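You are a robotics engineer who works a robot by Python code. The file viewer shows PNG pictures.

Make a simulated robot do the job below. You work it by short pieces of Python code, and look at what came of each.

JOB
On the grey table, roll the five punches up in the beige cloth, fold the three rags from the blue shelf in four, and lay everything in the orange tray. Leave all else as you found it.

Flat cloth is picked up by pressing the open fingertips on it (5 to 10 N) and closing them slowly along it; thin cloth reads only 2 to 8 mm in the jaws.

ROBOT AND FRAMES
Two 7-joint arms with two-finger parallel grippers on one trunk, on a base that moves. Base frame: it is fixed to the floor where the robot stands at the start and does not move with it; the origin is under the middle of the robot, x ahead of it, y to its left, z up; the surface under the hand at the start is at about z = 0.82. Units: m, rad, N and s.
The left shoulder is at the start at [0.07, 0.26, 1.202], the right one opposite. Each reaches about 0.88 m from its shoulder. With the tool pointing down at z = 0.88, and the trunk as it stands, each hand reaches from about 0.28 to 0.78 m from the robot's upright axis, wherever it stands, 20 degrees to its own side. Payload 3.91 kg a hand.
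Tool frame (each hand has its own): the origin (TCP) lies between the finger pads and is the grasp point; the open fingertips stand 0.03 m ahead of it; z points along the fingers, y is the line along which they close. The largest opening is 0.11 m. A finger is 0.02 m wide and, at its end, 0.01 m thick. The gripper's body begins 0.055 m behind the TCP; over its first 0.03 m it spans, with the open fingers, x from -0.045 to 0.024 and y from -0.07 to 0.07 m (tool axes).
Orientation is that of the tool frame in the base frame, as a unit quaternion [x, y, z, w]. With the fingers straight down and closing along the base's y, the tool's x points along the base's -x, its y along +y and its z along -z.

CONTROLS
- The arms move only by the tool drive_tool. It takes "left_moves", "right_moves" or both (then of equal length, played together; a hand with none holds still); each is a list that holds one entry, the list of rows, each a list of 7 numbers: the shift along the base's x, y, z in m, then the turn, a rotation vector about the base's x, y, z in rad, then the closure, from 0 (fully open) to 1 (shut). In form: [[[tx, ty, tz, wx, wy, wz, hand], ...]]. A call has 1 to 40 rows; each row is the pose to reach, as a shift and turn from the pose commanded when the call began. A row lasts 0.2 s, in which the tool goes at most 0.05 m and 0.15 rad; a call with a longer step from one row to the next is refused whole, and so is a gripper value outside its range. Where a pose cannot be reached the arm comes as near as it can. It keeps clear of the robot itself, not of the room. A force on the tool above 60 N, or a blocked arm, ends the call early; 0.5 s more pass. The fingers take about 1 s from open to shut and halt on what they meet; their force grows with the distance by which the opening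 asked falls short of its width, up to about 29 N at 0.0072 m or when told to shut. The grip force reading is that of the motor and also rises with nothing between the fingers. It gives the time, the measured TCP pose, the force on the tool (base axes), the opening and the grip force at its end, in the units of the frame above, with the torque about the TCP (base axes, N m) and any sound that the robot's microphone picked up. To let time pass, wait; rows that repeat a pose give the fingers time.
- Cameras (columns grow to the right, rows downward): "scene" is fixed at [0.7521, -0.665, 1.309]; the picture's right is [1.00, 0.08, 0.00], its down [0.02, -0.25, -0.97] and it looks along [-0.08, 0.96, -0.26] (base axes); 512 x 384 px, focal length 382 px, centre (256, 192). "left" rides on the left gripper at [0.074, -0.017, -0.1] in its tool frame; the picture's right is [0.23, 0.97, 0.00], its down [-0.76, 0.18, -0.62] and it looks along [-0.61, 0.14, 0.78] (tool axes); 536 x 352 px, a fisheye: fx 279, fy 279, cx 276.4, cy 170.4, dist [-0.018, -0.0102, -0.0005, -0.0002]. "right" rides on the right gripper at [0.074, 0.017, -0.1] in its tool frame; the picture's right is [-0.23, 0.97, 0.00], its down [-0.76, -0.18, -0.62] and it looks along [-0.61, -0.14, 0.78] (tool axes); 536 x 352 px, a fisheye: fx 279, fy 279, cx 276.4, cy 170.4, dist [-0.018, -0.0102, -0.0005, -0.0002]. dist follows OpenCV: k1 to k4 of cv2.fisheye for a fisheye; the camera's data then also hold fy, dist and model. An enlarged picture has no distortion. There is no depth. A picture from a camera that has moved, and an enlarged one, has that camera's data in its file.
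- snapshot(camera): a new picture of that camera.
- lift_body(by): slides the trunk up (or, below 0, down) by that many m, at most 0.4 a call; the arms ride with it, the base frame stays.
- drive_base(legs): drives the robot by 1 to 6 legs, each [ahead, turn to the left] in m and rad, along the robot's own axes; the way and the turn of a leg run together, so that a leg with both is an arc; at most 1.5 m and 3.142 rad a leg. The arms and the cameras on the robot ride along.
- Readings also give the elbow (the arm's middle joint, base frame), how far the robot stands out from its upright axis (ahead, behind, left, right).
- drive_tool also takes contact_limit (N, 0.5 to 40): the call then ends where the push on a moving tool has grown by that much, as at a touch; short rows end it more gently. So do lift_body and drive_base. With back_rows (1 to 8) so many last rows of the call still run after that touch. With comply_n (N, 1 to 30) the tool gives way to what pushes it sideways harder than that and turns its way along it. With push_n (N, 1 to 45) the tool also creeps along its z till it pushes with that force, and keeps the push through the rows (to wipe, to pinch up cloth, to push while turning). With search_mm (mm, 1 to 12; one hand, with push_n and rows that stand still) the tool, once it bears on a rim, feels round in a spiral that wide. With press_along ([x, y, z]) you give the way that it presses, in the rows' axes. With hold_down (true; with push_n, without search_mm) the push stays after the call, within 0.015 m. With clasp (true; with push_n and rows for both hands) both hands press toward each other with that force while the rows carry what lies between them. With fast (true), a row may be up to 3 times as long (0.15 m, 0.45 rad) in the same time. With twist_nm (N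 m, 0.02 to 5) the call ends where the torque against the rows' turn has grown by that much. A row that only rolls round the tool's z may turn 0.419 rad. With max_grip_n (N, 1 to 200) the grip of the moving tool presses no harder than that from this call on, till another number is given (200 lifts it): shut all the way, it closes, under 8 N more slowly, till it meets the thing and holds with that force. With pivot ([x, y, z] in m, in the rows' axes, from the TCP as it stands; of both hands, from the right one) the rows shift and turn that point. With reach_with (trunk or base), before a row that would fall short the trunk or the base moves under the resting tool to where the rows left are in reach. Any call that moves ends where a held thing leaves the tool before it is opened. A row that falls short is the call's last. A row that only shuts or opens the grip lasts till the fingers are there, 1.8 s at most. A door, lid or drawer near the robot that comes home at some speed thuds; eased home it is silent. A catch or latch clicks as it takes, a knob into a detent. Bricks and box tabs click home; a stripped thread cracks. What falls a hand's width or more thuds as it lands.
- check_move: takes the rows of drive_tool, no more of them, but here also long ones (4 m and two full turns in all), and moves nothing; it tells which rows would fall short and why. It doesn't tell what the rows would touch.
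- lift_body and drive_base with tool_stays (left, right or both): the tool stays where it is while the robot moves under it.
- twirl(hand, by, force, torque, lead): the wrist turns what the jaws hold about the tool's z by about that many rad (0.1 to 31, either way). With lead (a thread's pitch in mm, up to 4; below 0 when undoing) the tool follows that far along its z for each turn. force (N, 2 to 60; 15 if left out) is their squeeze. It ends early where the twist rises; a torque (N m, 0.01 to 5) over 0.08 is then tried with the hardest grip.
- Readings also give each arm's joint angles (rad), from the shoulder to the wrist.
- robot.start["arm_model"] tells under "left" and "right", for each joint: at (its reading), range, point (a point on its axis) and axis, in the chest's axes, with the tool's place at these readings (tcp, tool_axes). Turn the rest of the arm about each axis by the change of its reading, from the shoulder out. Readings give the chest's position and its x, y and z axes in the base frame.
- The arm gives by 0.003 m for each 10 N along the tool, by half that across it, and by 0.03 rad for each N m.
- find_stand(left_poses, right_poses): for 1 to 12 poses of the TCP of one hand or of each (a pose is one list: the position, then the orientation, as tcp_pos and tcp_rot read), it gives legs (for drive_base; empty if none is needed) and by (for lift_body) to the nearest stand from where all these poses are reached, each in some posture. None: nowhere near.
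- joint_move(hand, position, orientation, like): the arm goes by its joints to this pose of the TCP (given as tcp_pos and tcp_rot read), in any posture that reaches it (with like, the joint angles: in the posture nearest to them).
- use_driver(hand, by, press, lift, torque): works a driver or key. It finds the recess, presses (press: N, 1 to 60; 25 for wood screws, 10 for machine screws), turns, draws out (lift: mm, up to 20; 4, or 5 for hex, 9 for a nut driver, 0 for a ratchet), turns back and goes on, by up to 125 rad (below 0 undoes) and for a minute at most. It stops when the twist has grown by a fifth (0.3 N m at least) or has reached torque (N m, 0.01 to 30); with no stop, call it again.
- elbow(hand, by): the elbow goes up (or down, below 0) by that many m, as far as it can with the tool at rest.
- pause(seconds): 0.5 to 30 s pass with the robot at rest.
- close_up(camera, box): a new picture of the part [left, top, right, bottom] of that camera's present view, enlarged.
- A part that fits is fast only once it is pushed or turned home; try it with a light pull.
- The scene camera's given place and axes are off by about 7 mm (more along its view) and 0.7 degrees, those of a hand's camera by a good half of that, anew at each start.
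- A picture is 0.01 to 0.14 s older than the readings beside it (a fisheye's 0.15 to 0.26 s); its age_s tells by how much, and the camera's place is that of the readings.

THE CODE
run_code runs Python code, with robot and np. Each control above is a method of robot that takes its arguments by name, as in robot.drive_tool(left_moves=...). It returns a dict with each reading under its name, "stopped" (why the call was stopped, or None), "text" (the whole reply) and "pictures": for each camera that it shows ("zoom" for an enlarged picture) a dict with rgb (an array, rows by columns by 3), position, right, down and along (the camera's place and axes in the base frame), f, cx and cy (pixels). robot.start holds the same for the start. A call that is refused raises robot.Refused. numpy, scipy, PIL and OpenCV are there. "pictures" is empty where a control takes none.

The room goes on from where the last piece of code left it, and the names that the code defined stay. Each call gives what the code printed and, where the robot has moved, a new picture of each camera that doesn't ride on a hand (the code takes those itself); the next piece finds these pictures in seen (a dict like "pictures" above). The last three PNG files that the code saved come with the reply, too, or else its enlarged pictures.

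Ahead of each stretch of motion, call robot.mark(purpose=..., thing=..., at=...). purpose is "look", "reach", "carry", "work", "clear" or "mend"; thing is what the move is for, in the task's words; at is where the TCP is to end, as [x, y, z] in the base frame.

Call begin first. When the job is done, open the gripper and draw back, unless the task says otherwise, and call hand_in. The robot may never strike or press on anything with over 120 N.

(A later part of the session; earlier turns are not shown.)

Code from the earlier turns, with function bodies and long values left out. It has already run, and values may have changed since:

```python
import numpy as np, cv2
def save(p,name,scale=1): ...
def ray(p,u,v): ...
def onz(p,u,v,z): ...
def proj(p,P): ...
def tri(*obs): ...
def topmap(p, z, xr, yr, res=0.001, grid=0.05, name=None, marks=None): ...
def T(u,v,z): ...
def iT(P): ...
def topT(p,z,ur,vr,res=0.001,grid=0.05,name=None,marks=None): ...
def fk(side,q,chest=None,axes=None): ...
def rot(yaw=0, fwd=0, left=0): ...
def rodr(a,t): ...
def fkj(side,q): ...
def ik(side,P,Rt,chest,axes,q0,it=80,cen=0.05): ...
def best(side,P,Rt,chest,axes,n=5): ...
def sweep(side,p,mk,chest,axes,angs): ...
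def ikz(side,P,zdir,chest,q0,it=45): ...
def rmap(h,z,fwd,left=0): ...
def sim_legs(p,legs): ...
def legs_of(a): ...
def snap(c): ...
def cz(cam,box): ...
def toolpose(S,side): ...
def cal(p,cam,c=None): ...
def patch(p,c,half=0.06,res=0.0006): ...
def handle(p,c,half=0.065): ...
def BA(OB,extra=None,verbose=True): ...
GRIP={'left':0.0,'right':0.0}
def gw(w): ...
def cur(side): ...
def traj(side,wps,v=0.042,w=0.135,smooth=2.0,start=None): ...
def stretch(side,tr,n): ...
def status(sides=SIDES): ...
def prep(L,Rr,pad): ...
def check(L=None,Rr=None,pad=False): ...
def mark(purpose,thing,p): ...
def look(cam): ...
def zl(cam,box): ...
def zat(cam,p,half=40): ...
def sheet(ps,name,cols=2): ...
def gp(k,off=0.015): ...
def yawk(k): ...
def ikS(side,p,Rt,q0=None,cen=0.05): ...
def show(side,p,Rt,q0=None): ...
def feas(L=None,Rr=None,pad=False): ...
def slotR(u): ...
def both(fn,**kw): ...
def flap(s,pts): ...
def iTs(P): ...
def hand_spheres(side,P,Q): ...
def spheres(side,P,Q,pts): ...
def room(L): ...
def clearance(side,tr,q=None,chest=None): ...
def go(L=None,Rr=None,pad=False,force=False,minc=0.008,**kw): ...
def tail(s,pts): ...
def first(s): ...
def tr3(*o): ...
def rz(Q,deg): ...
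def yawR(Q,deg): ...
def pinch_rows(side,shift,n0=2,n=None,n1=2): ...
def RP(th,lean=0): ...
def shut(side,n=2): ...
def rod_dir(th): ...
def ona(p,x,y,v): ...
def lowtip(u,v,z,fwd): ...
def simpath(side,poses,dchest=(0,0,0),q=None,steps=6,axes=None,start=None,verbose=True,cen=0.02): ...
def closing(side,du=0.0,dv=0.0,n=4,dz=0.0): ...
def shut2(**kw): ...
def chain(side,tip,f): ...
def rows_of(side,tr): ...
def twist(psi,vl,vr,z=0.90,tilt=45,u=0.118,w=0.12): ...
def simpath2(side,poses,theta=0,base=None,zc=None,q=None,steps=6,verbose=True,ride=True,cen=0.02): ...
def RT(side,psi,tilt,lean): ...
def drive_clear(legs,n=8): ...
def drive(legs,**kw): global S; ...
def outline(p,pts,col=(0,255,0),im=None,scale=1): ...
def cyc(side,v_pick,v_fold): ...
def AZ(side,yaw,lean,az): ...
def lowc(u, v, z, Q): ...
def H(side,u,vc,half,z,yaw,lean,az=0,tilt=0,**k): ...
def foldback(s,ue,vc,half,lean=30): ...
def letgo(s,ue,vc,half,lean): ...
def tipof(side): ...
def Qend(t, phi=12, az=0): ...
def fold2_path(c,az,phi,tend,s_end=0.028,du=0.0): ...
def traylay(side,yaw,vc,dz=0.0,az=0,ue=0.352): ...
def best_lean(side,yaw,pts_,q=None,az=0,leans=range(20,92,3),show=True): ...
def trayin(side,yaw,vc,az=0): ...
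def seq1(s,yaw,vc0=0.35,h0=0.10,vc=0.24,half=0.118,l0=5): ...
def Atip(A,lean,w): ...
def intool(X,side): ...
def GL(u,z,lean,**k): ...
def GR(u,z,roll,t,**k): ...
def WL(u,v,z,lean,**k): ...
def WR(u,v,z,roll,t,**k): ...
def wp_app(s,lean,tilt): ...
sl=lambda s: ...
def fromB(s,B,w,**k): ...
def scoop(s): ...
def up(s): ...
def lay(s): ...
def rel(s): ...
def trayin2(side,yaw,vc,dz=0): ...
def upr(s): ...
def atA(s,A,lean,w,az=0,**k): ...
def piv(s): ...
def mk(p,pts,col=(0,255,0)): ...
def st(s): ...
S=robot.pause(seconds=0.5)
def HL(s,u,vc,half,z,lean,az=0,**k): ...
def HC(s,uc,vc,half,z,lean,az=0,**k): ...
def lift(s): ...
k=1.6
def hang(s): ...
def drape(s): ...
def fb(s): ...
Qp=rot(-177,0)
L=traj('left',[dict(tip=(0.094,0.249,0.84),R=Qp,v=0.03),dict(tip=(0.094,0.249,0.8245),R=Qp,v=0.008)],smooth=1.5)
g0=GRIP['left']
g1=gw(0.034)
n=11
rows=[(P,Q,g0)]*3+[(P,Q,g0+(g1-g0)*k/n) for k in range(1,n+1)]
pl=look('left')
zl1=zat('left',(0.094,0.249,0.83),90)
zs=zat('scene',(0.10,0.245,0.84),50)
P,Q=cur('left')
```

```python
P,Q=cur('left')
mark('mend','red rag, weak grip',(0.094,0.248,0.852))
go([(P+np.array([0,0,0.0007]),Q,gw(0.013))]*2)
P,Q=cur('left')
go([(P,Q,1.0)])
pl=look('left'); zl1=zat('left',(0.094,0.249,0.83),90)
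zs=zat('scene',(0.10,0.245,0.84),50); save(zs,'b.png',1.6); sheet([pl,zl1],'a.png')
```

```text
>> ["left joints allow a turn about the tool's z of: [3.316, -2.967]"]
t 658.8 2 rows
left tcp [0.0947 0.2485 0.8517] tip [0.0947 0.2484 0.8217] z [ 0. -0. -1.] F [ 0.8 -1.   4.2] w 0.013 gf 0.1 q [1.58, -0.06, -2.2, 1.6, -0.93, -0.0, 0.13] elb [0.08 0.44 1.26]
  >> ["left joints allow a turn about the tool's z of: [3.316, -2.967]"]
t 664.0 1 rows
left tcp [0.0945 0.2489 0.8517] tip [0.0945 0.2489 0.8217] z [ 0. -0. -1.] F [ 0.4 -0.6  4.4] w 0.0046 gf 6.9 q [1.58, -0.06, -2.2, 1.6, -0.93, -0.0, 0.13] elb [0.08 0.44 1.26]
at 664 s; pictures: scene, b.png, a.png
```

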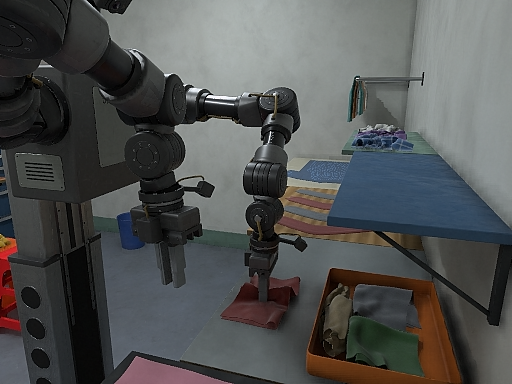

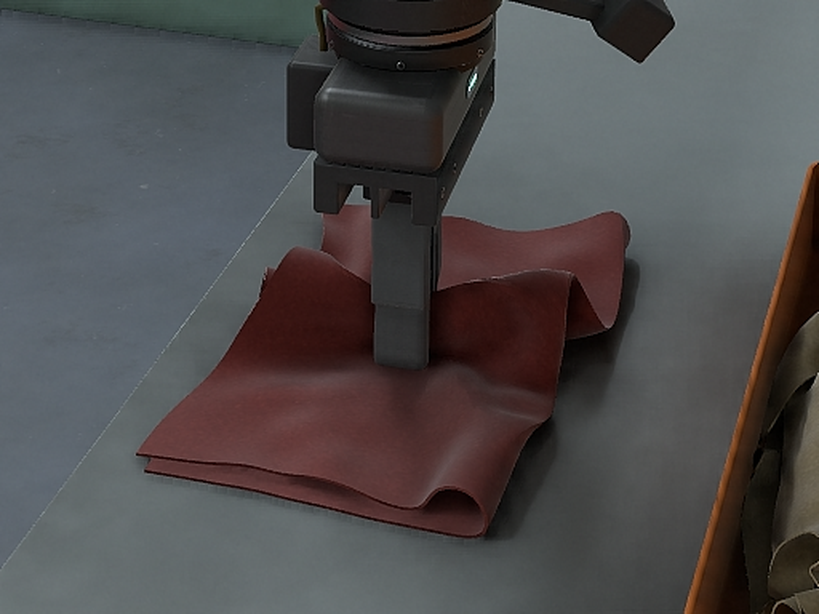

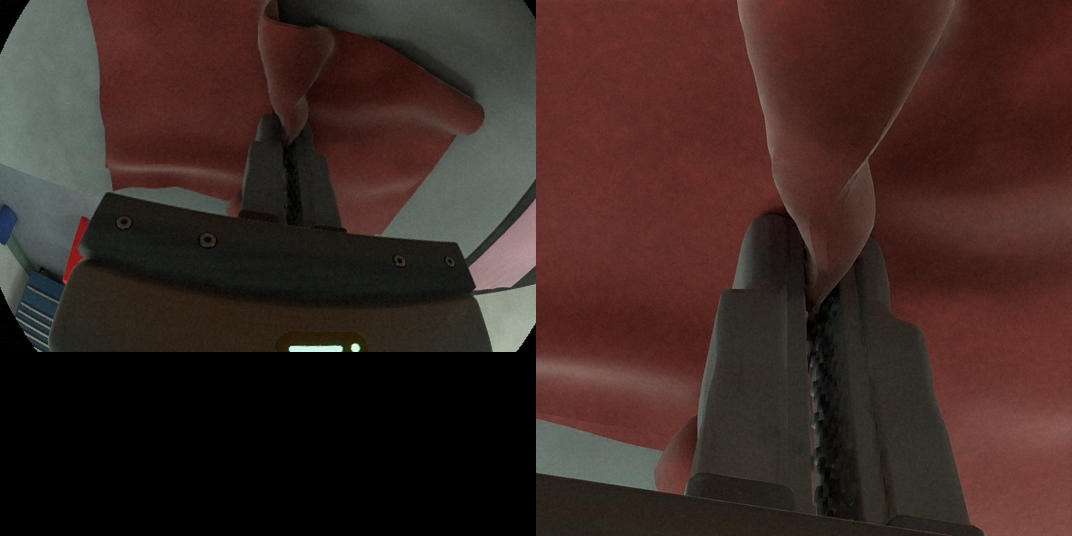

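```python
P,Q=cur('left')
go([(P,Q,1.0)]*3,max_grip_n=26)
```

```text
>> ["left joints allow a turn about the tool's z of: [3.316, -2.967]"]
t 664.7 3 rows
left tcp [0.0943 0.2485 0.8517] tip [0.0942 0.2484 0.8217] z [-0. -0. -1.] F [-0.   0.1  4.5] w 0.0036 gf 29.1 q [1.58, -0.06, -2.2, 1.6, -0.94, -0.0, 0.13] elb [0.08 0.44 1.26]
at 665 s; pictures: scene
```

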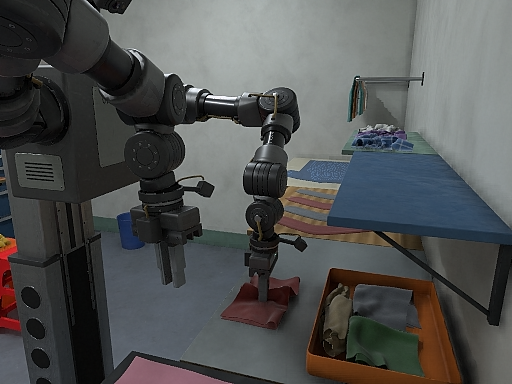

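```python
L=traj('left',[dict(tip=(0.094,0.2485,0.856),R=Qp,v=0.009)],smooth=1.5)
mark('work','red rag, second fold',(0.094,0.249,0.886))
go(L)
pl=look('left'); zl1=zat('left',(0.094,0.249,0.85),110)
zs=zat('scene',(0.10,0.245,0.85),50); save(zs,'b.png',1.6); sheet([pl,zl1],'a.png')
```

```text
>> ["left joints allow a turn about the tool's z of: [3.316, -2.967]"]
t 666.3 6 rows
left tcp [0.0936 0.2493 0.8838] tip [0.0935 0.2492 0.8538] z [-0. -0. -1.] F [ 0.3 -0.4 -0.6] w 0.0036 gf 29.4 q [1.65, -0.04, -2.16, 1.66, -0.97, 0.02, 0.16] elb [0.08 0.45 1.28]
at 666 s; pictures: scene, b.png, a.png
```

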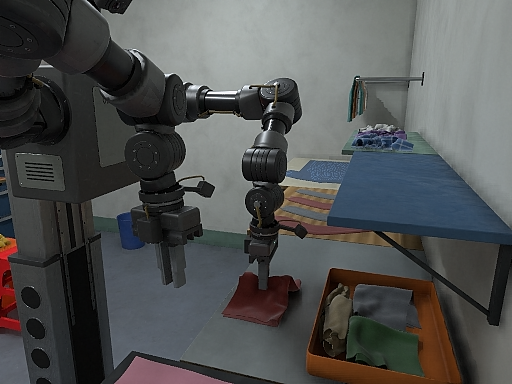

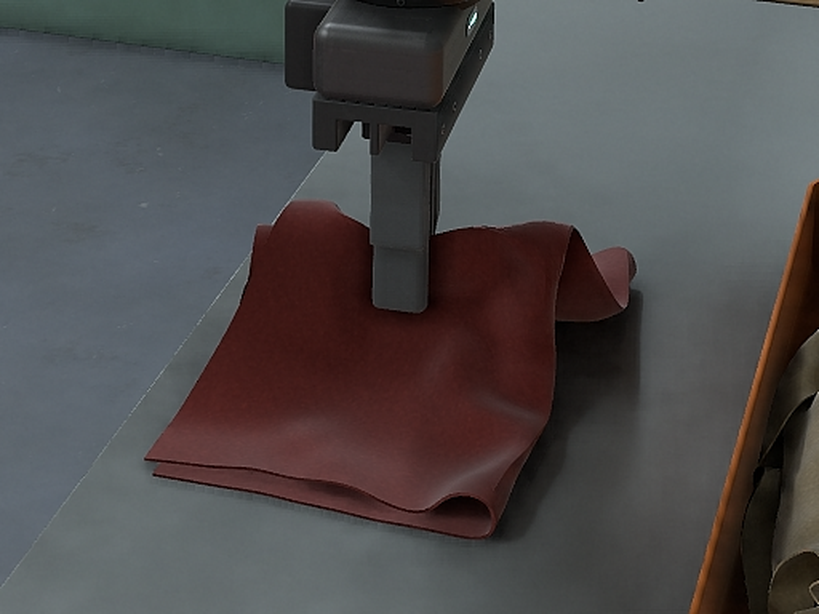

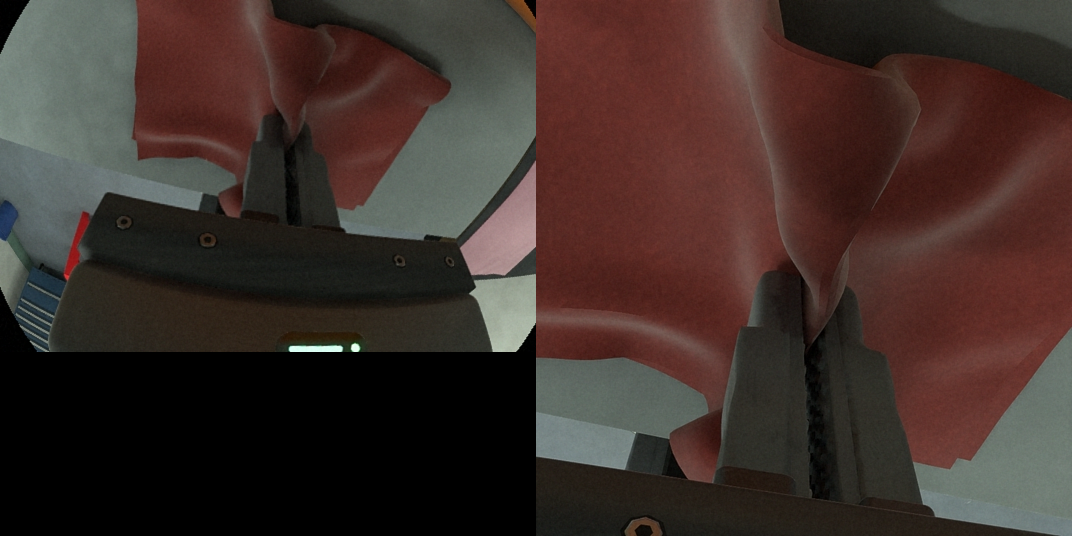

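```python
L=traj('left',[dict(tip=(0.097,0.25,0.955),R=Qp,v=0.015)],smooth=2)
mark('work','red rag, second fold',(0.097,0.25,0.985))
go(L)
pl=look('left'); zl1=zat('left',(0.097,0.249,0.92),120)
zs=zat('scene',(0.10,0.245,0.90),50); save(zs,'b.png',1.6); sheet([pl,zl1],'a.png')
zt=zat('scene',(0.36,0.22,0.84),60); save(zt,'c.png',1.6)
```

```text
>> ["left joints allow a turn about the tool's z of: [3.316, -2.793]"]
t 668.4 9 rows
left tcp [0.0972 0.2496 0.9846] tip [0.0971 0.2498 0.9546] z [-0.    0.01 -1.  ] F [ 0.6 -0.4 -0.6] w 0.0036 gf 28.9 q [1.85, 0.0, -2.05, 1.78, -1.05, 0.18, 0.23] elb [0.07 0.46 1.36]
at 670 s; pictures: scene, b.png, a.png, c.png
```

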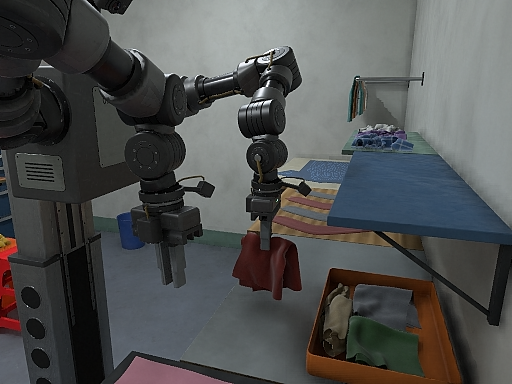

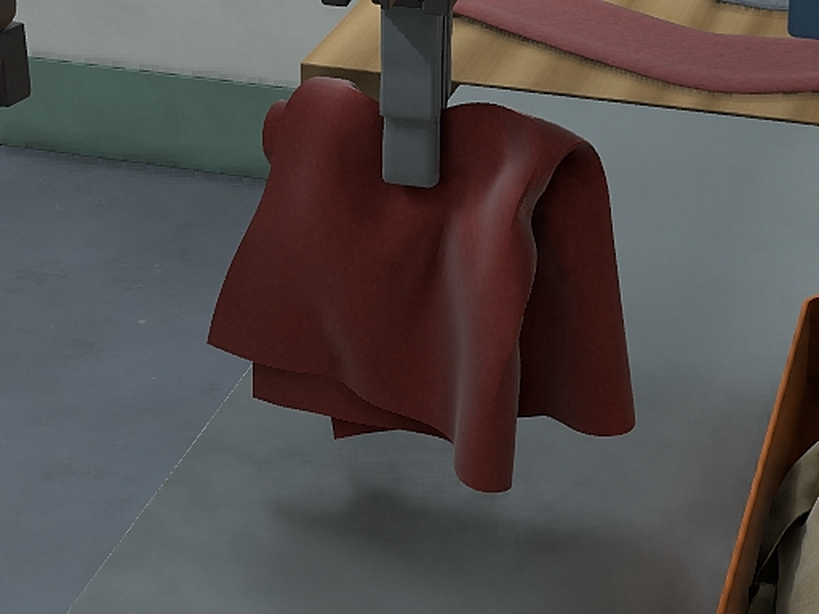

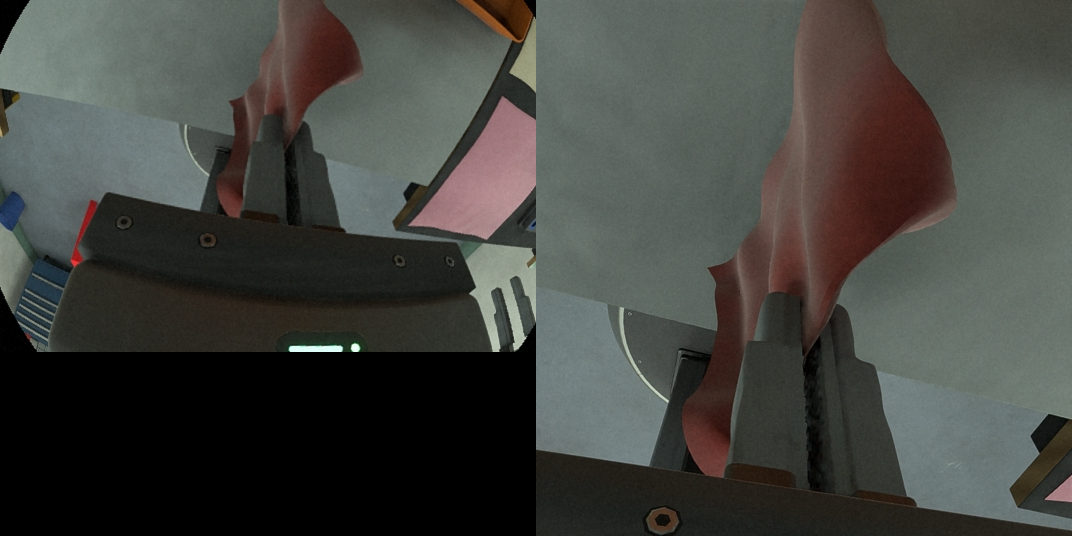

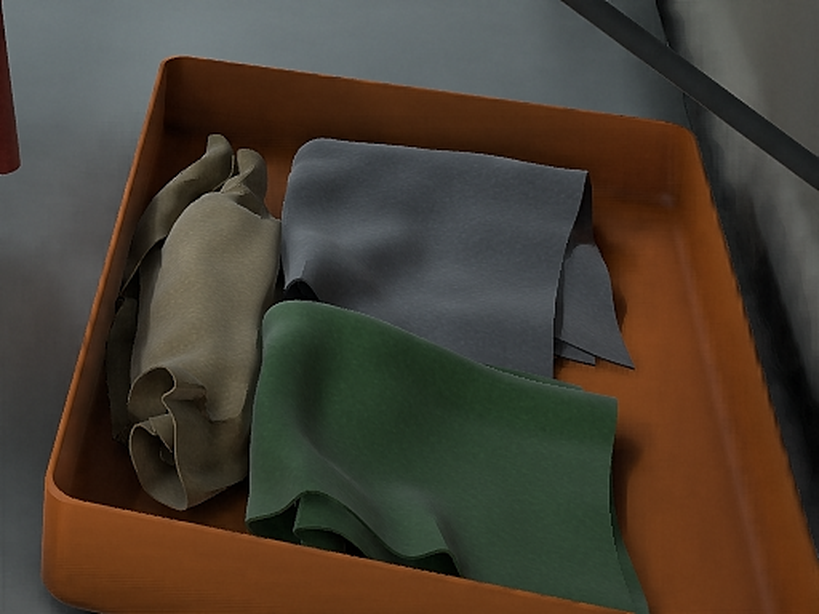

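```python
for nm,(x,y,v) in dict(c1=(210,343,0.235),c2=(255,398,0.245),c3=(335,437,0.255),spR=(490,490,0.215),spL=(610,434,0.26)).items(): print(nm,ona(zs,x/k,y/k,v))
print('spR',tr3((zs,490/k,490/k),(pl,361,72)))
vcR=0.275
for dz in (0.008,0.012,0.016,0.02):
    wps=[dict(tip=(0.12,0.262,0.98),R=rot(-135,14))]+trayin2('left',-90,vcR,dz)+[dict(tip=(0.44,vcR,0.946+dz),R=rot(-90,80))]
    L=traj('left',wps,smooth=2); c=clearance('left',L); kk=int(np.argmin([x[0] for x in c]))
    print(dz,len(L),feas(L)[0],c[kk],np.round(iT(L[kk][0]+0.03*L[kk][1][:,2]),3),[round(x[0],3) for x in c[-14:]])
```

```text
c1 [0.0204 0.235  0.8771]
c2 [0.0357 0.245  0.8506]
c3 [0.0661 0.255  0.8334]
spR [0.1394 0.215  0.8456]
spL [0.176  0.26   0.8513]
spR (array([0.1336, 0.189 , 0.8635]), array([11.9, 11.9]))
0.008 28 True (0.022989964616803187, 'j5', 'blue shelf') [0.44  0.275 0.954] [0.075, 0.063, 0.053, 0.044, 0.037, 0.034, 0.035, 0.035, 0.04, 0.045, 0.04, 0.031, 0.025, 0.023]
0.012 28 True (0.020602295448802578, 'j5', 'blue shelf') [0.44  0.275 0.958] [0.075, 0.062, 0.051, 0.041, 0.033, 0.03, 0.032, 0.031, 0.036, 0.041, 0.039, 0.03, 0.023, 0.021]
0.016 28 True (0.018396692747138253, 'j5', 'blue shelf') [0.44  0.275 0.962] [0.074, 0.062, 0.05, 0.039, 0.03, 0.027, 0.029, 0.027, 0.032, 0.037, 0.039, 0.028, 0.021, 0.018]
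0.02 28 True (0.016385755662452282, 'j5', 'blue shelf') [0.44  0.275 0.966] [0.074, 0.061, 0.049, 0.037, 0.027, 0.023, 0.025, 0.023, 0.028, 0.033, 0.038, 0.028, 0.019, 0.016]
at 670 s; pictures: scene
```

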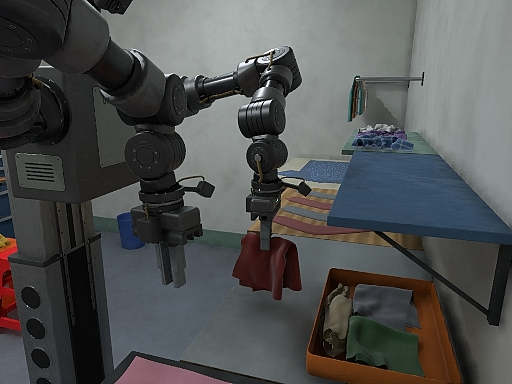

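```python
dz=0.016
wps=[dict(tip=(0.115,0.262,0.985),R=rot(-135,14))]+trayin2('left',-90,vcR,dz)
L=traj('left',wps,smooth=2.5)
mark('carry','red rag into the tray',(0.396,vcR,0.967))
go(L,minc=0.01)
pl=look('left'); zl1=zat('left',(0.43,vcR,0.90),130)
zs=zat('scene',(0.39,0.26,0.885),50); save(zs,'b.png',1.6); sheet([pl,zl1],'a.png')
```

```text
clearance left row 27 0.024 ('j5', 'blue shelf')
  >> ["left joints allow a turn about the tool's z of: [4.363, -4.538]"]
t 675.6 28 rows
left tcp [0.3958 0.2753 0.9668] tip [0.4252 0.2754 0.9607] z [ 0.98  0.   -0.2 ] F [ 0.2 -0.2 -0.3] w 0.0034 gf 29.2 q [1.53, -0.07, -2.44, 1.15, -0.34, -1.05, 1.19] elb [0.08 0.44 1.23]
at 677 s; pictures: scene, b.png, a.png
```

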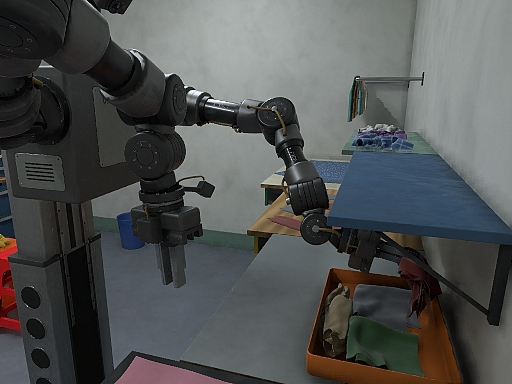

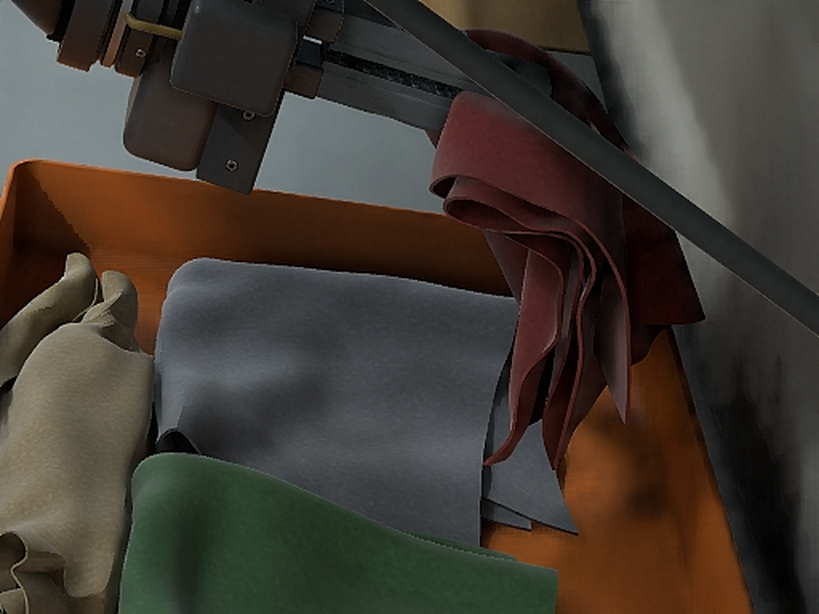

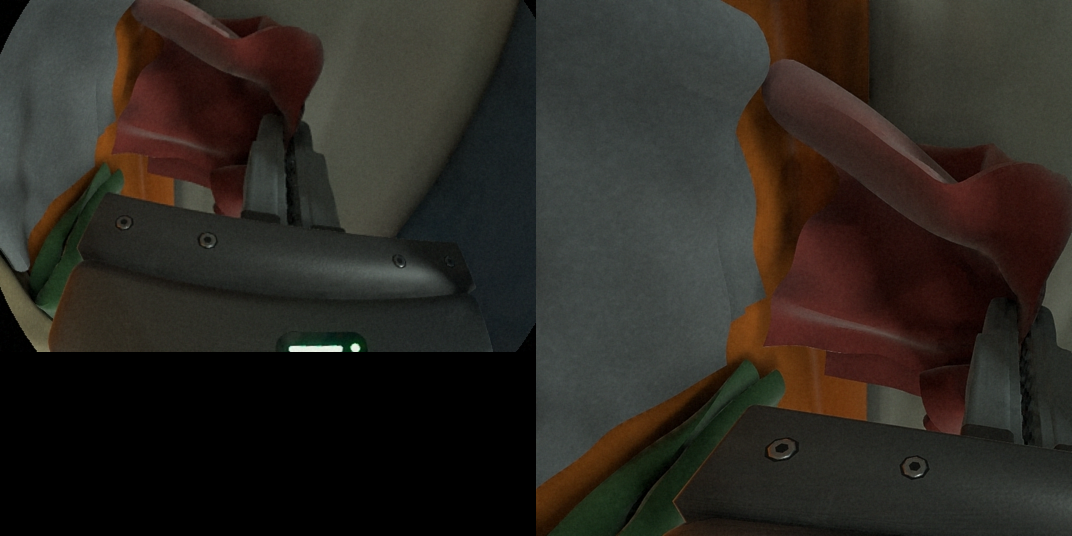

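```python
print('c_low',tr3((zs,486/k,465/k),(zl1,765-536,345)))
print('c2',tr3((zs,553/k,470/k),(zl1,826-536,376)))
for v in (0.21,0.23,0.25): print('c3',ona(zs,627/k,423/k,v))
for v in (0.28,0.30,0.32,0.34): print('sp top',ona(zs,705/k,322/k,v),'sp low',ona(zl1,772-536,72,v), 'sp?',ona(zs,640/k,360/k,v))
print('grey corner',np.round(iT(onz(zs,577/k,533/k,0.826)),3),'grey top edge',np.round(iT(onz(zs,480/k,545/k,0.832)),3),np.round(iT(onz(zs,515/k,298/k,0.845)),3))
sheet([topT(pl,0.83,(0.25,0.52),(0.05,0.42),res=0.00075),topT(zs,0.835,(0.25,0.52),(0.05,0.42),res=0.00075)],'c.png')
```

```text
c_low (array([0.4158, 0.2255, 0.8481]), array([0.7, 0.7]))
c2 (array([0.4331, 0.1994, 0.866 ]), array([0.4, 0.4]))
c3 [0.4553 0.21   0.8817]
c3 [0.459  0.23   0.8705]
c3 [0.4627 0.25   0.8594]
sp top [0.4884 0.28   0.8866] sp low [0.9094 0.28   0.4879] sp? [0.4695 0.28   0.8682]
sp top [0.4926 0.3    0.8765] sp low [0.7278 0.3    0.6281] sp? [0.4733 0.3    0.8576]
sp top [0.4968 0.32   0.8664] sp low [0.5462 0.32   0.7684] sp? [0.477  0.32   0.8471]
sp top [0.501  0.34   0.8563] sp low [0.3646 0.34   0.9087] sp? [0.4807 0.34   0.8365]
grey corner [0.448 0.23  0.826] grey top edge [0.415 0.202 0.832] [0.437 0.359 0.845]
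at 677 s; pictures: c.png
```

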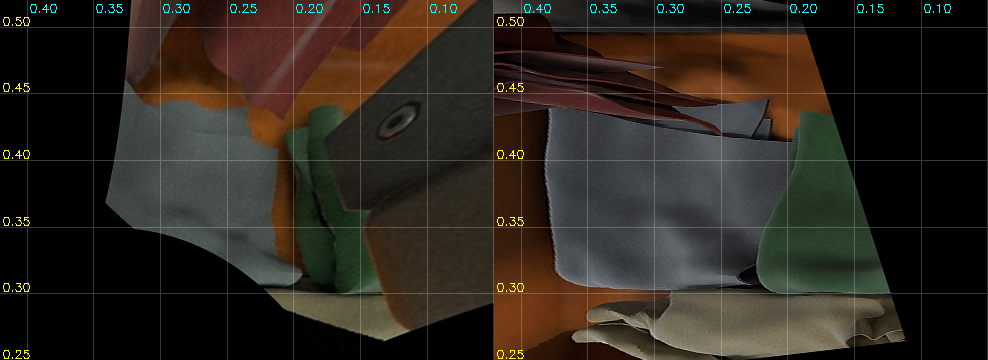

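```python
v2=0.282
lay=[WL(0.446,v2,0.957,81,v=0.012),WL(0.445,v2,0.943,80,v=0.008),WL(0.40,v2,0.936,72,v=0.014),WL(0.377,v2,0.912,60,v=0.014),WL(0.365,v2,0.886,51,v=0.014),WL(0.35,v2,0.868,41,v=0.014),WL(0.328,v2,0.865,37,v=0.012)]
L=traj('left',lay,smooth=1.5); c=clearance('left',L)
print(len(L),feas(L)); print([(round(x[0],3),x[1][:3],x[2][:6]) for x in c])
```

```text
Traceback (most recent call last):
  File "code287", line 2, in <module>
    lay=[WL(0.446,v2,0.957,81,v=0.012),WL(0.445,v2,0.943,80,v=0.008),WL(0.40,v2,0.936,72,v=0.014),WL(0.377,v2,0.912,60,v=0.014),WL(0.365,v2,0.886,51,v=0.014),WL(0.35,v2,0.868,41,v=0.014),WL(0.328,v2,0.865,37,v=0.012)]
         ~~^^^^^^^^^^^^^^^^^^^^^^^^^^^
TypeError: WL() got multiple values for argument 'v'
at 677 s; pictures: none, as the robot has not moved
```

```python
v2=0.282
def W2(u,z,lean,sp): return dict(tip=(u,v2,z),R=rot(-90,lean),v=sp)
lay=[W2(0.446,0.957,81,0.012),W2(0.445,0.943,80,0.008),W2(0.40,0.936,72,0.014),W2(0.377,0.912,60,0.014),W2(0.365,0.886,51,0.014),W2(0.35,0.868,41,0.014),W2(0.328,0.865,37,0.012)]
L=traj('left',lay,smooth=1.5); c=clearance('left',L)
print(len(L),feas(L)); print([(round(x[0],3),x[1][:3],x[2][:6]) for x in c])
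```

```text
15 (True, 'every row is in reach')
[(0.022, 'j5', 'blue s'), (0.021, 'j5', 'blue s'), (0.023, 'j5', 'blue s'), (0.027, 'j5', 'blue s'), (0.028, 'j5', 'blue s'), (0.03, 'j5', 'blue s'), (0.032, 'j5', 'blue s'), (0.033, 'j5', 'blue s'), (0.031, 'j5', 'blue s'), (0.025, 'bod', 'tray f'), (0.017, 'bod', 'tray f'), (0.012, 'bod', 'tray f'), (0.012, 'bod', 'tray f'), (0.015, 'bod', 'tray f'), (0.017, 'bod', 'tray f')]
at 677 s; pictures: scene
```

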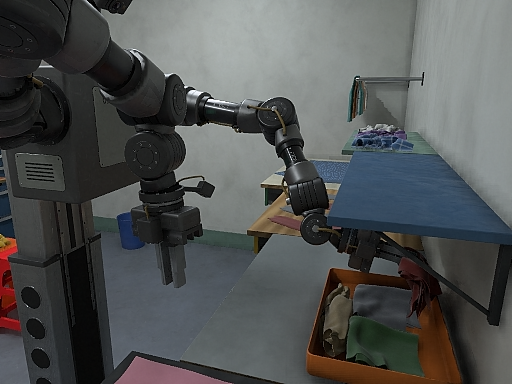

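```python
L=traj('left',lay[:3],smooth=1.5)
mark('carry','red rag into the tray',(0.372,v2,0.945))
go(L,minc=0.01)
pl=look('left'); zl1=zat('left',(0.42,v2,0.87),130)
zs=zat('scene',(0.40,0.26,0.875),45); save(zs,'b.png',1.6); sheet([pl,zl1],'a.png')
```

```text
clearance left row 1 0.021 ('j5', 'blue shelf')
  >> ["left joints allow a turn about the tool's z of: [4.363, -4.538]"]
t 678.8 9 rows
left tcp [0.3713 0.2819 0.9457] tip [0.3999 0.2819 0.9366] z [ 0.95 -0.   -0.3 ] F [ 0.1 -0.2 -0.4] w 0.0034 gf 29.0 q [1.46, 0.06, -2.24, 1.27, -0.25, -1.08, 0.89] elb [0.08 0.48 1.21]
at 679 s; pictures: scene, b.png, a.png
```

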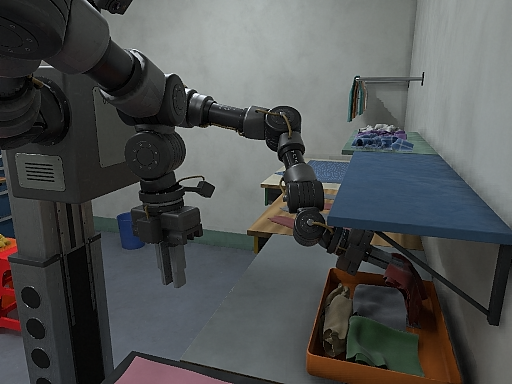

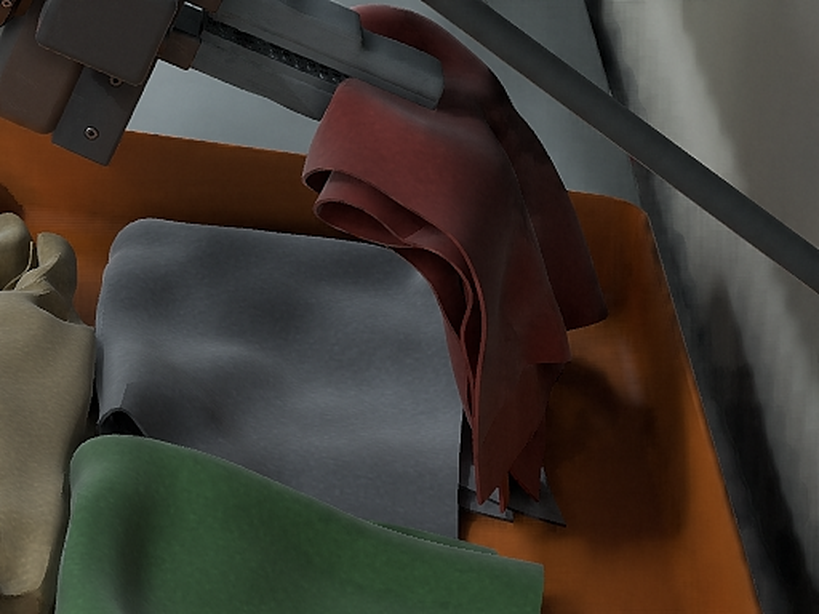

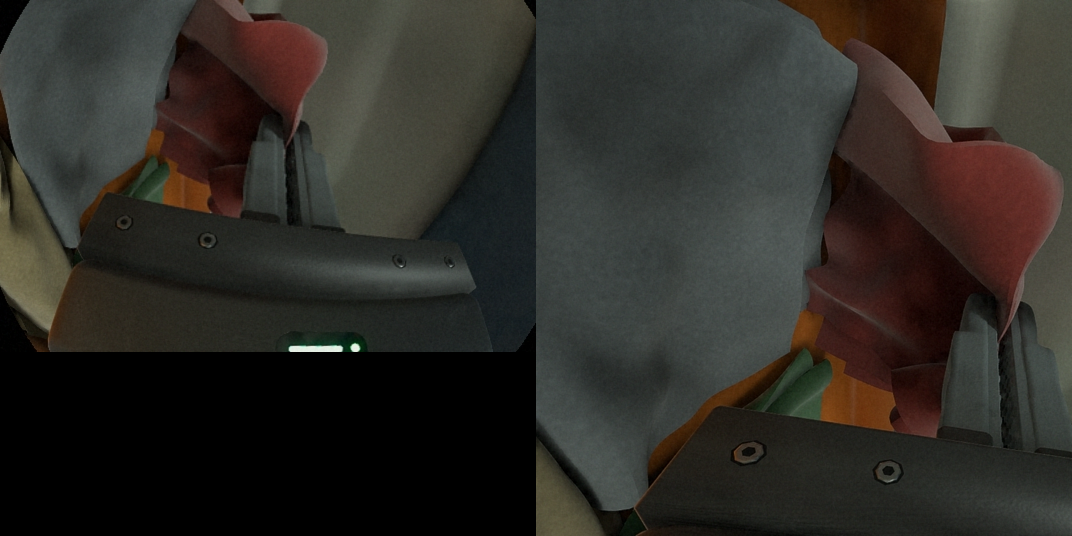

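```python
lay2=[W2(0.372,0.913,60,0.014),W2(0.358,0.888,51,0.014),W2(0.343,0.871,41,0.014),W2(0.322,0.866,36,0.012)]
L=traj('left',lay2,smooth=1.5); c=clearance('left',L); print([(round(x[0],3),x[1][:3],x[2][:6]) for x in c])
mark('carry','red rag into the tray',(0.304,v2,0.89))
go(L,minc=0.004)
pl=look('left'); zl1=zat('left',(0.37,v2,0.85),150)
zs=zat('scene',(0.38,0.26,0.855),45); save(zs,'b.png',1.6); sheet([pl,zl1],'a.png')
```

```text
[(0.034, 'bod', 'roll'), (0.033, 'bod', 'tray f'), (0.028, 'bod', 'tray f'), (0.02, 'bod', 'tray f'), (0.014, 'bod', 'tray f'), (0.013, 'bod', 'tray f'), (0.009, 'j5', 'blue s'), (0.01, 'j5', 'blue s'), (0.01, 'j5', 'blue s')]
  clearance left row 6 0.009 ('j5', 'blue shelf')
  >> ["left joints allow a turn about the tool's z of: [4.538, -4.712]"]
t 681.2 9 rows
left tcp [0.3046 0.2822 0.8908] tip [0.322  0.2822 0.8664] z [ 0.58 -0.   -0.81] F [ 0.4 -0.1  0. ] w 0.0034 gf 28.6 q [1.36, 0.12, -1.78, 1.23, -0.96, -0.66, 0.98] elb [0.07 0.5  1.19]
at 681 s; pictures: scene, b.png, a.png
```

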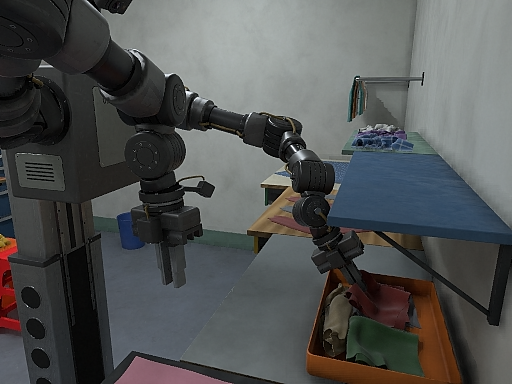

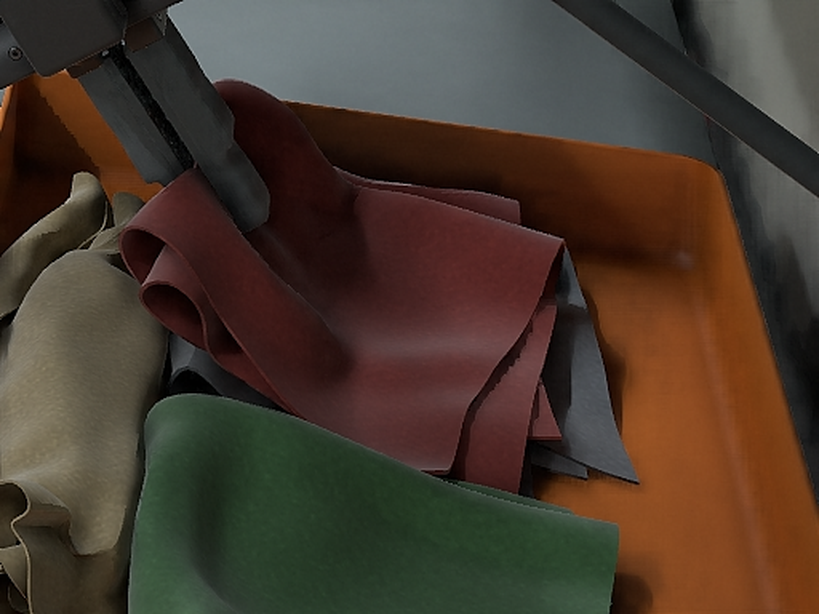

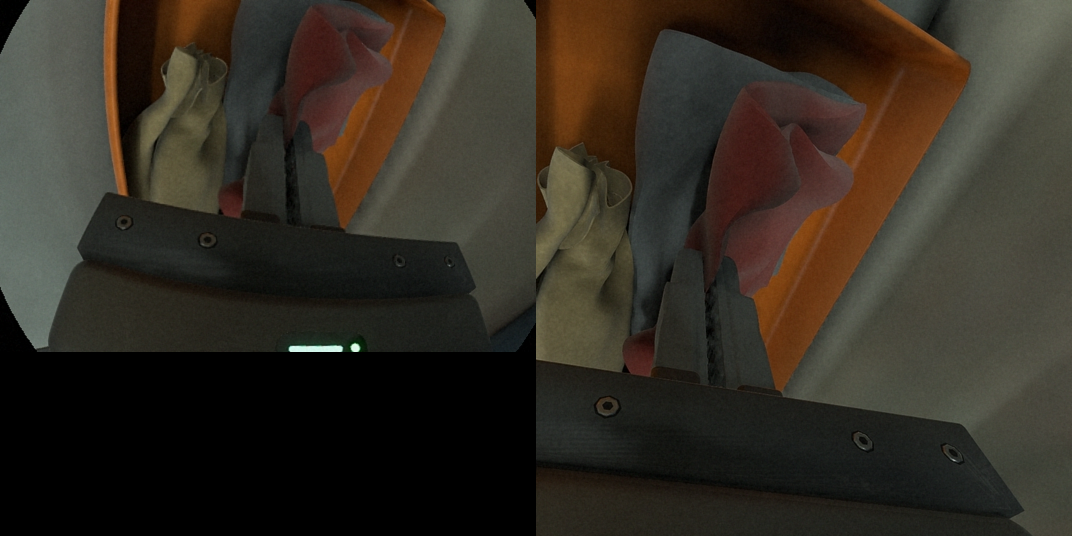

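```python
P,Q=cur('left')
out=[W2(0.298,0.881,37,0.009),W2(0.245,0.925,36,0.022),W2(0.165,0.99,30,0.035)]
Lo=[(P,Q,gw(0.016))]*3
L=Lo+traj('left',out,smooth=1.5,start=(P,Q,gw(0.016))); c=clearance('left',L); print([(round(x[0],3),x[1][:3],x[2][:6]) for x in c])
mark('clear','red rag',(0.15,v2,1.016))
go(L,minc=0.004,max_grip_n=200)
pl=look('left'); zl1=zat('left',(0.37,0.25,0.85),90)
zs=zat('scene',(0.37,0.24,0.85),50); save(zs,'b.png',1.6); sheet([pl,zl1],'a.png')
sheet([topT(pl,0.84,(0.22,0.52),(0.0,0.42),res=0.0008),topT(zs,0.84,(0.22,0.52),(0.0,0.42),res=0.0008)],'c.png')
```

```text
[(0.009, 'j5', 'blue s'), (0.009, 'j5', 'blue s'), (0.009, 'j5', 'blue s'), (0.012, 'j5', 'blue s'), (0.018, 'j5', 'blue s'), (0.024, 'j5', 'blue s'), (0.032, 'j5', 'blue s'), (0.044, 'j5', 'blue s'), (0.055, 'bod', 'blue s'), (0.048, 'bod', 'blue s'), (0.05, 'bod', 'blue s'), (0.056, 'bod', 'blue s'), (0.069, 'bod', 'blue s'), (0.076, 'bod', 'blue s')]
  clearance left row 0 0.009 ('j5', 'blue shelf')
  >> ["left joints allow a turn about the tool's z of: [5.061, -1.047]"]
t 685.0 14 rows
left tcp [0.1499 0.2827 1.0157] tip [0.1651 0.2827 0.9898] z [ 0.51  0.   -0.86] F [-0.  -0.3 -0.1] w 0.0164 gf 0.0 q [1.82, 0.07, -1.96, 2.0, -1.31, -0.43, 1.92] elb [0.07 0.48 1.35]
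at 685 s; pictures: scene, b.png, a.png, c.png
```

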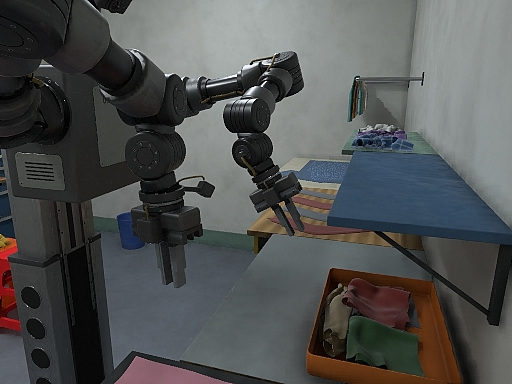

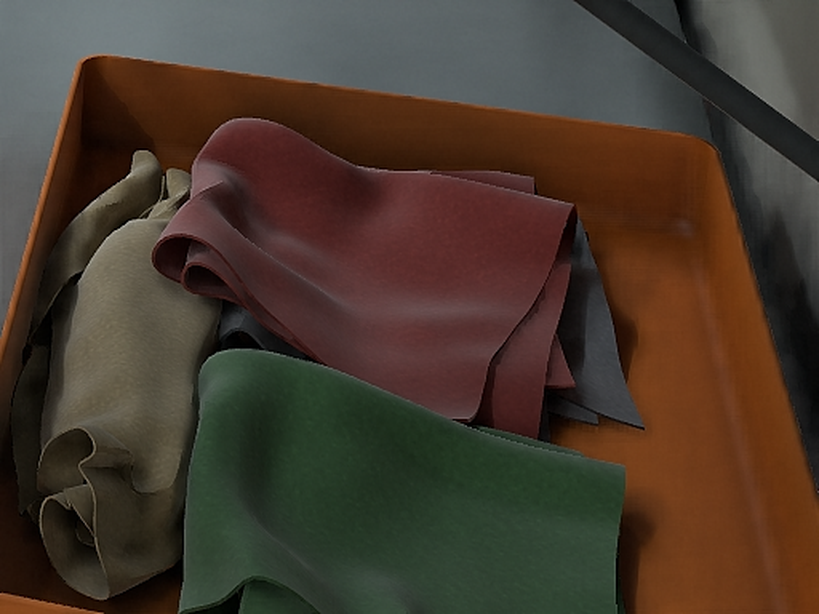

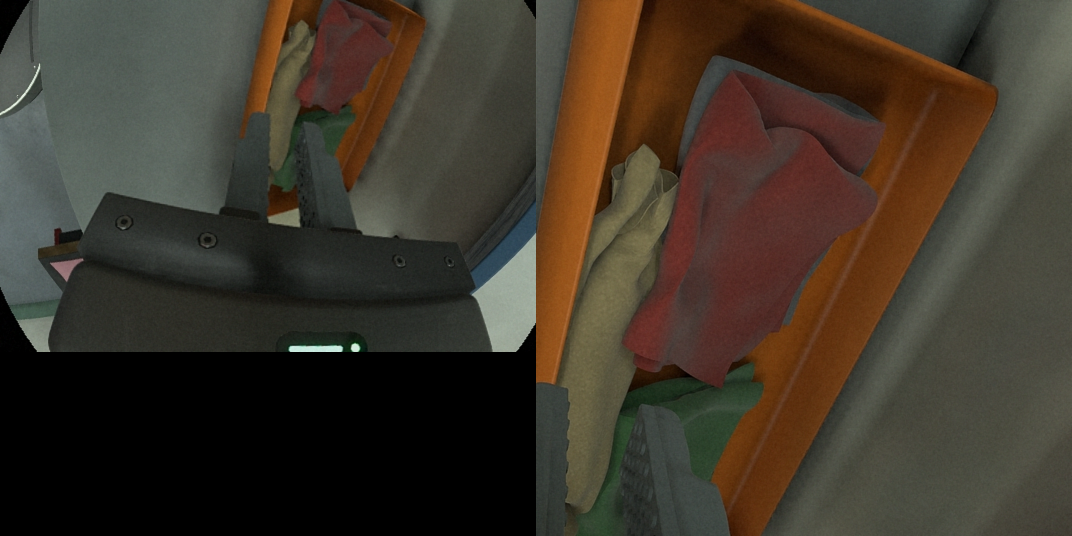

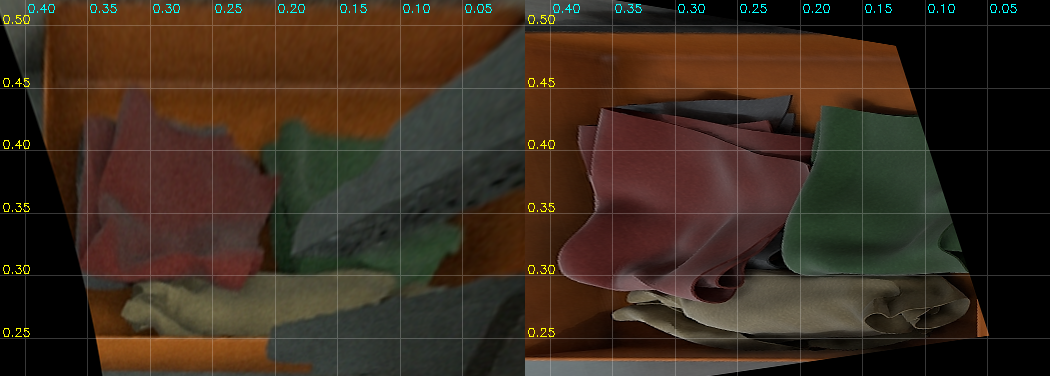

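```python
print('R front loop',tr3((zs,155/k,258/k),(zl1,626-536,345)))
print('R front loop2',tr3((zs,185/k,283/k),(zl1,636-536,365)))
print('L front top',tr3((zs,243/k,118/k),(zl1,733-536,74)))
print('top spine corner',tr3((zs,574/k,204/k),(zl1,877-536,200)))
print('low spine corner',tr3((zs,533/k,178/k),(zl1,884-536,127)))
print('top open corner',tr3((zs,476/k,420/k),(zl1,723-536,387)))
za=zat('left',(0.36,0.28,0.855),48); zb=zat('scene',(0.35,0.27,0.855),32); zc=zat('scene',(0.36,0.12,0.845),36)
save(za,'a.png',1.6); save(zb,'b.png',1.8); save(zc,'c.png',1.8)
```

```text
R front loop (array([0.2796, 0.2352, 0.8566]), array([1.2, 1.2]))
R front loop2 (array([0.2911, 0.2228, 0.8558]), array([1.2, 1.2]))
L front top (array([0.3024, 0.357 , 0.8534]), array([4.9, 4.9]))
top spine corner (array([0.4278, 0.3199, 0.858 ]), array([2.1, 2.1]))
low spine corner (array([0.4161, 0.3524, 0.85  ]), array([2., 2.]))
top open corner (array([0.3889, 0.1931, 0.8388]), array([2.5, 2.5]))
at 685 s; pictures: a.png, b.png, c.png
```

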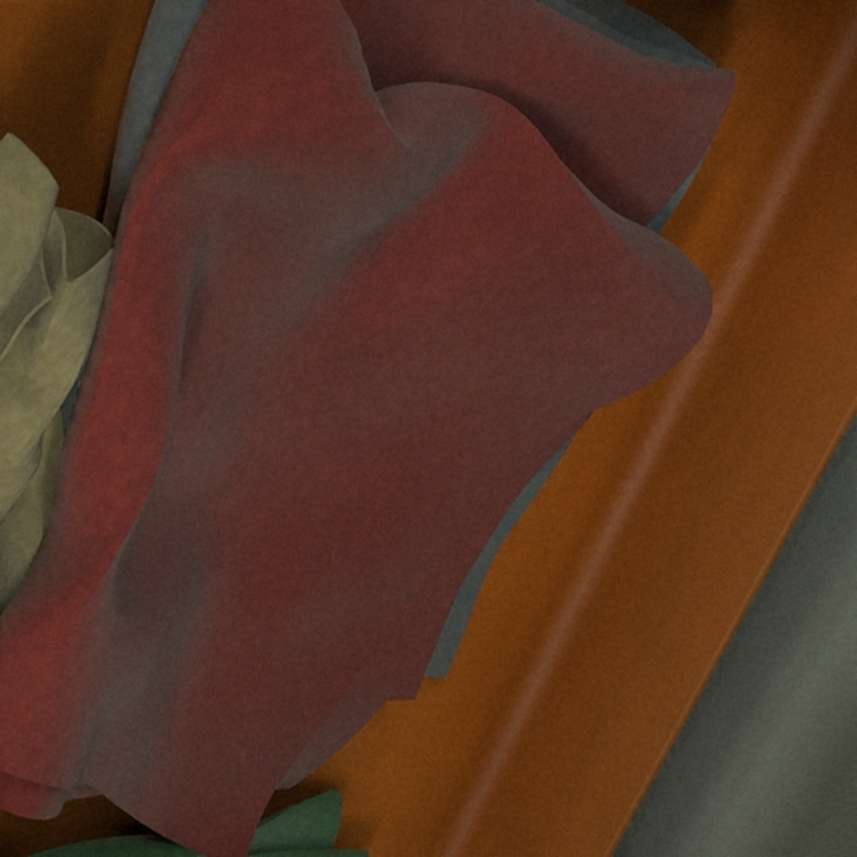

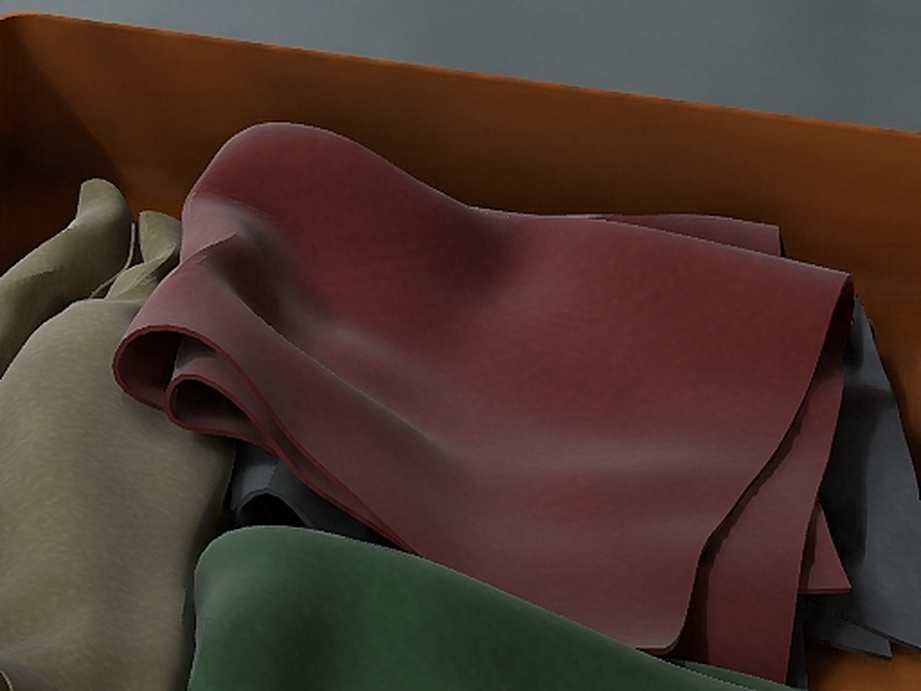

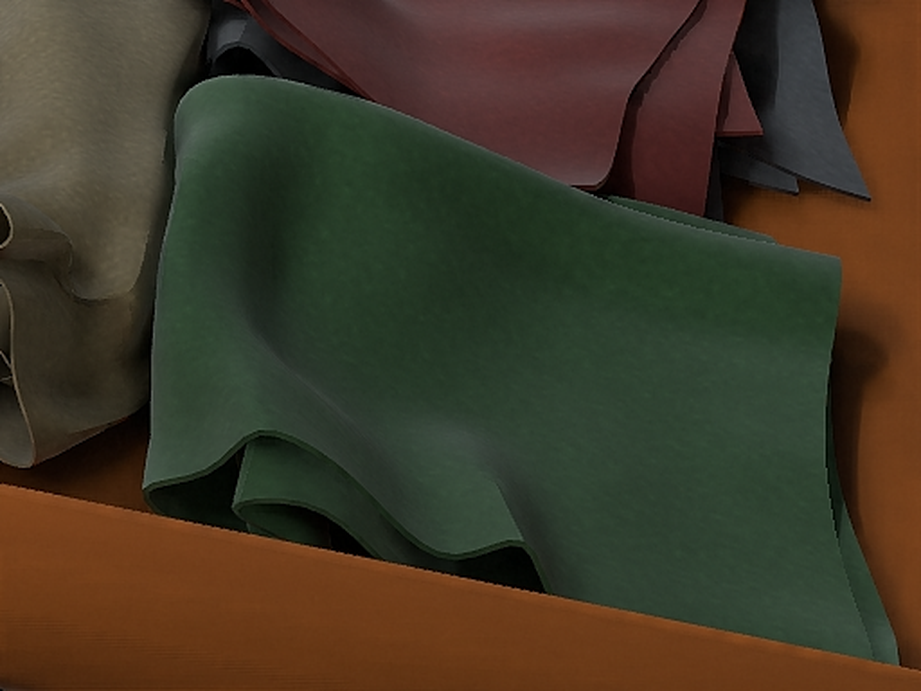

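```python
L=traj('left',[dict(tip=(0.06,0.40,1.05),R=rot(-90,15),g=0.0)],smooth=2)
P,Q=cur('right'); g0=GRIP['right']; n=len(L)
Rr=[(P,Q,g0*(1-min(1,(i+1)/5))) for i in range(n)]
print(n,feas(L,Rr,True))
mark('clear','hands, job done',(0.052,0.40,1.079))
go(L,Rr,pad=True)
pl=look('left'); pr=look('right')
zl1=zat('left',(0.36,0.2,0.85),90)
sheet([pl,zl1],'a.png')
zs=zat('scene',(0.36,0.19,0.845),66); save(zs,'b.png',1.8)
zsh=zat('scene',(0.37,0.6,1.14),60); save(zsh,'c.png',1.4)
```

```text
7 (True, 'every row is in reach')
  >> ["left joints allow a turn about the tool's z of: [4.887, -1.047]", "right joints allow a turn about the tool's z of: [4.189, -1.745]"]
t 686.9 7 rows
left tcp [0.0524 0.3989 1.0794] tip [0.06   0.3989 1.0504] z [ 0.26  0.   -0.97] F [ 0.1 -0.3 -0.2] w 0.1098 gf 0.0 q [2.08, 0.41, -1.96, 2.42, -1.21, -0.06, 1.96] elb [0.02 0.61 1.43]
right tcp [ 0.0176 -0.0405  1.0295] tip [ 0.0201 -0.0404  0.9996] z [ 0.08  0.   -1.  ] F [-0.3  0.   0.3] w 0.11 gf 0.0 q [2.05, 0.67, -2.17, 2.46, -1.11, -0.06, -1.2] elb [-0.01 -0.25  1.4 ]
at 687 s; pictures: scene, a.png, b.png, c.png
```

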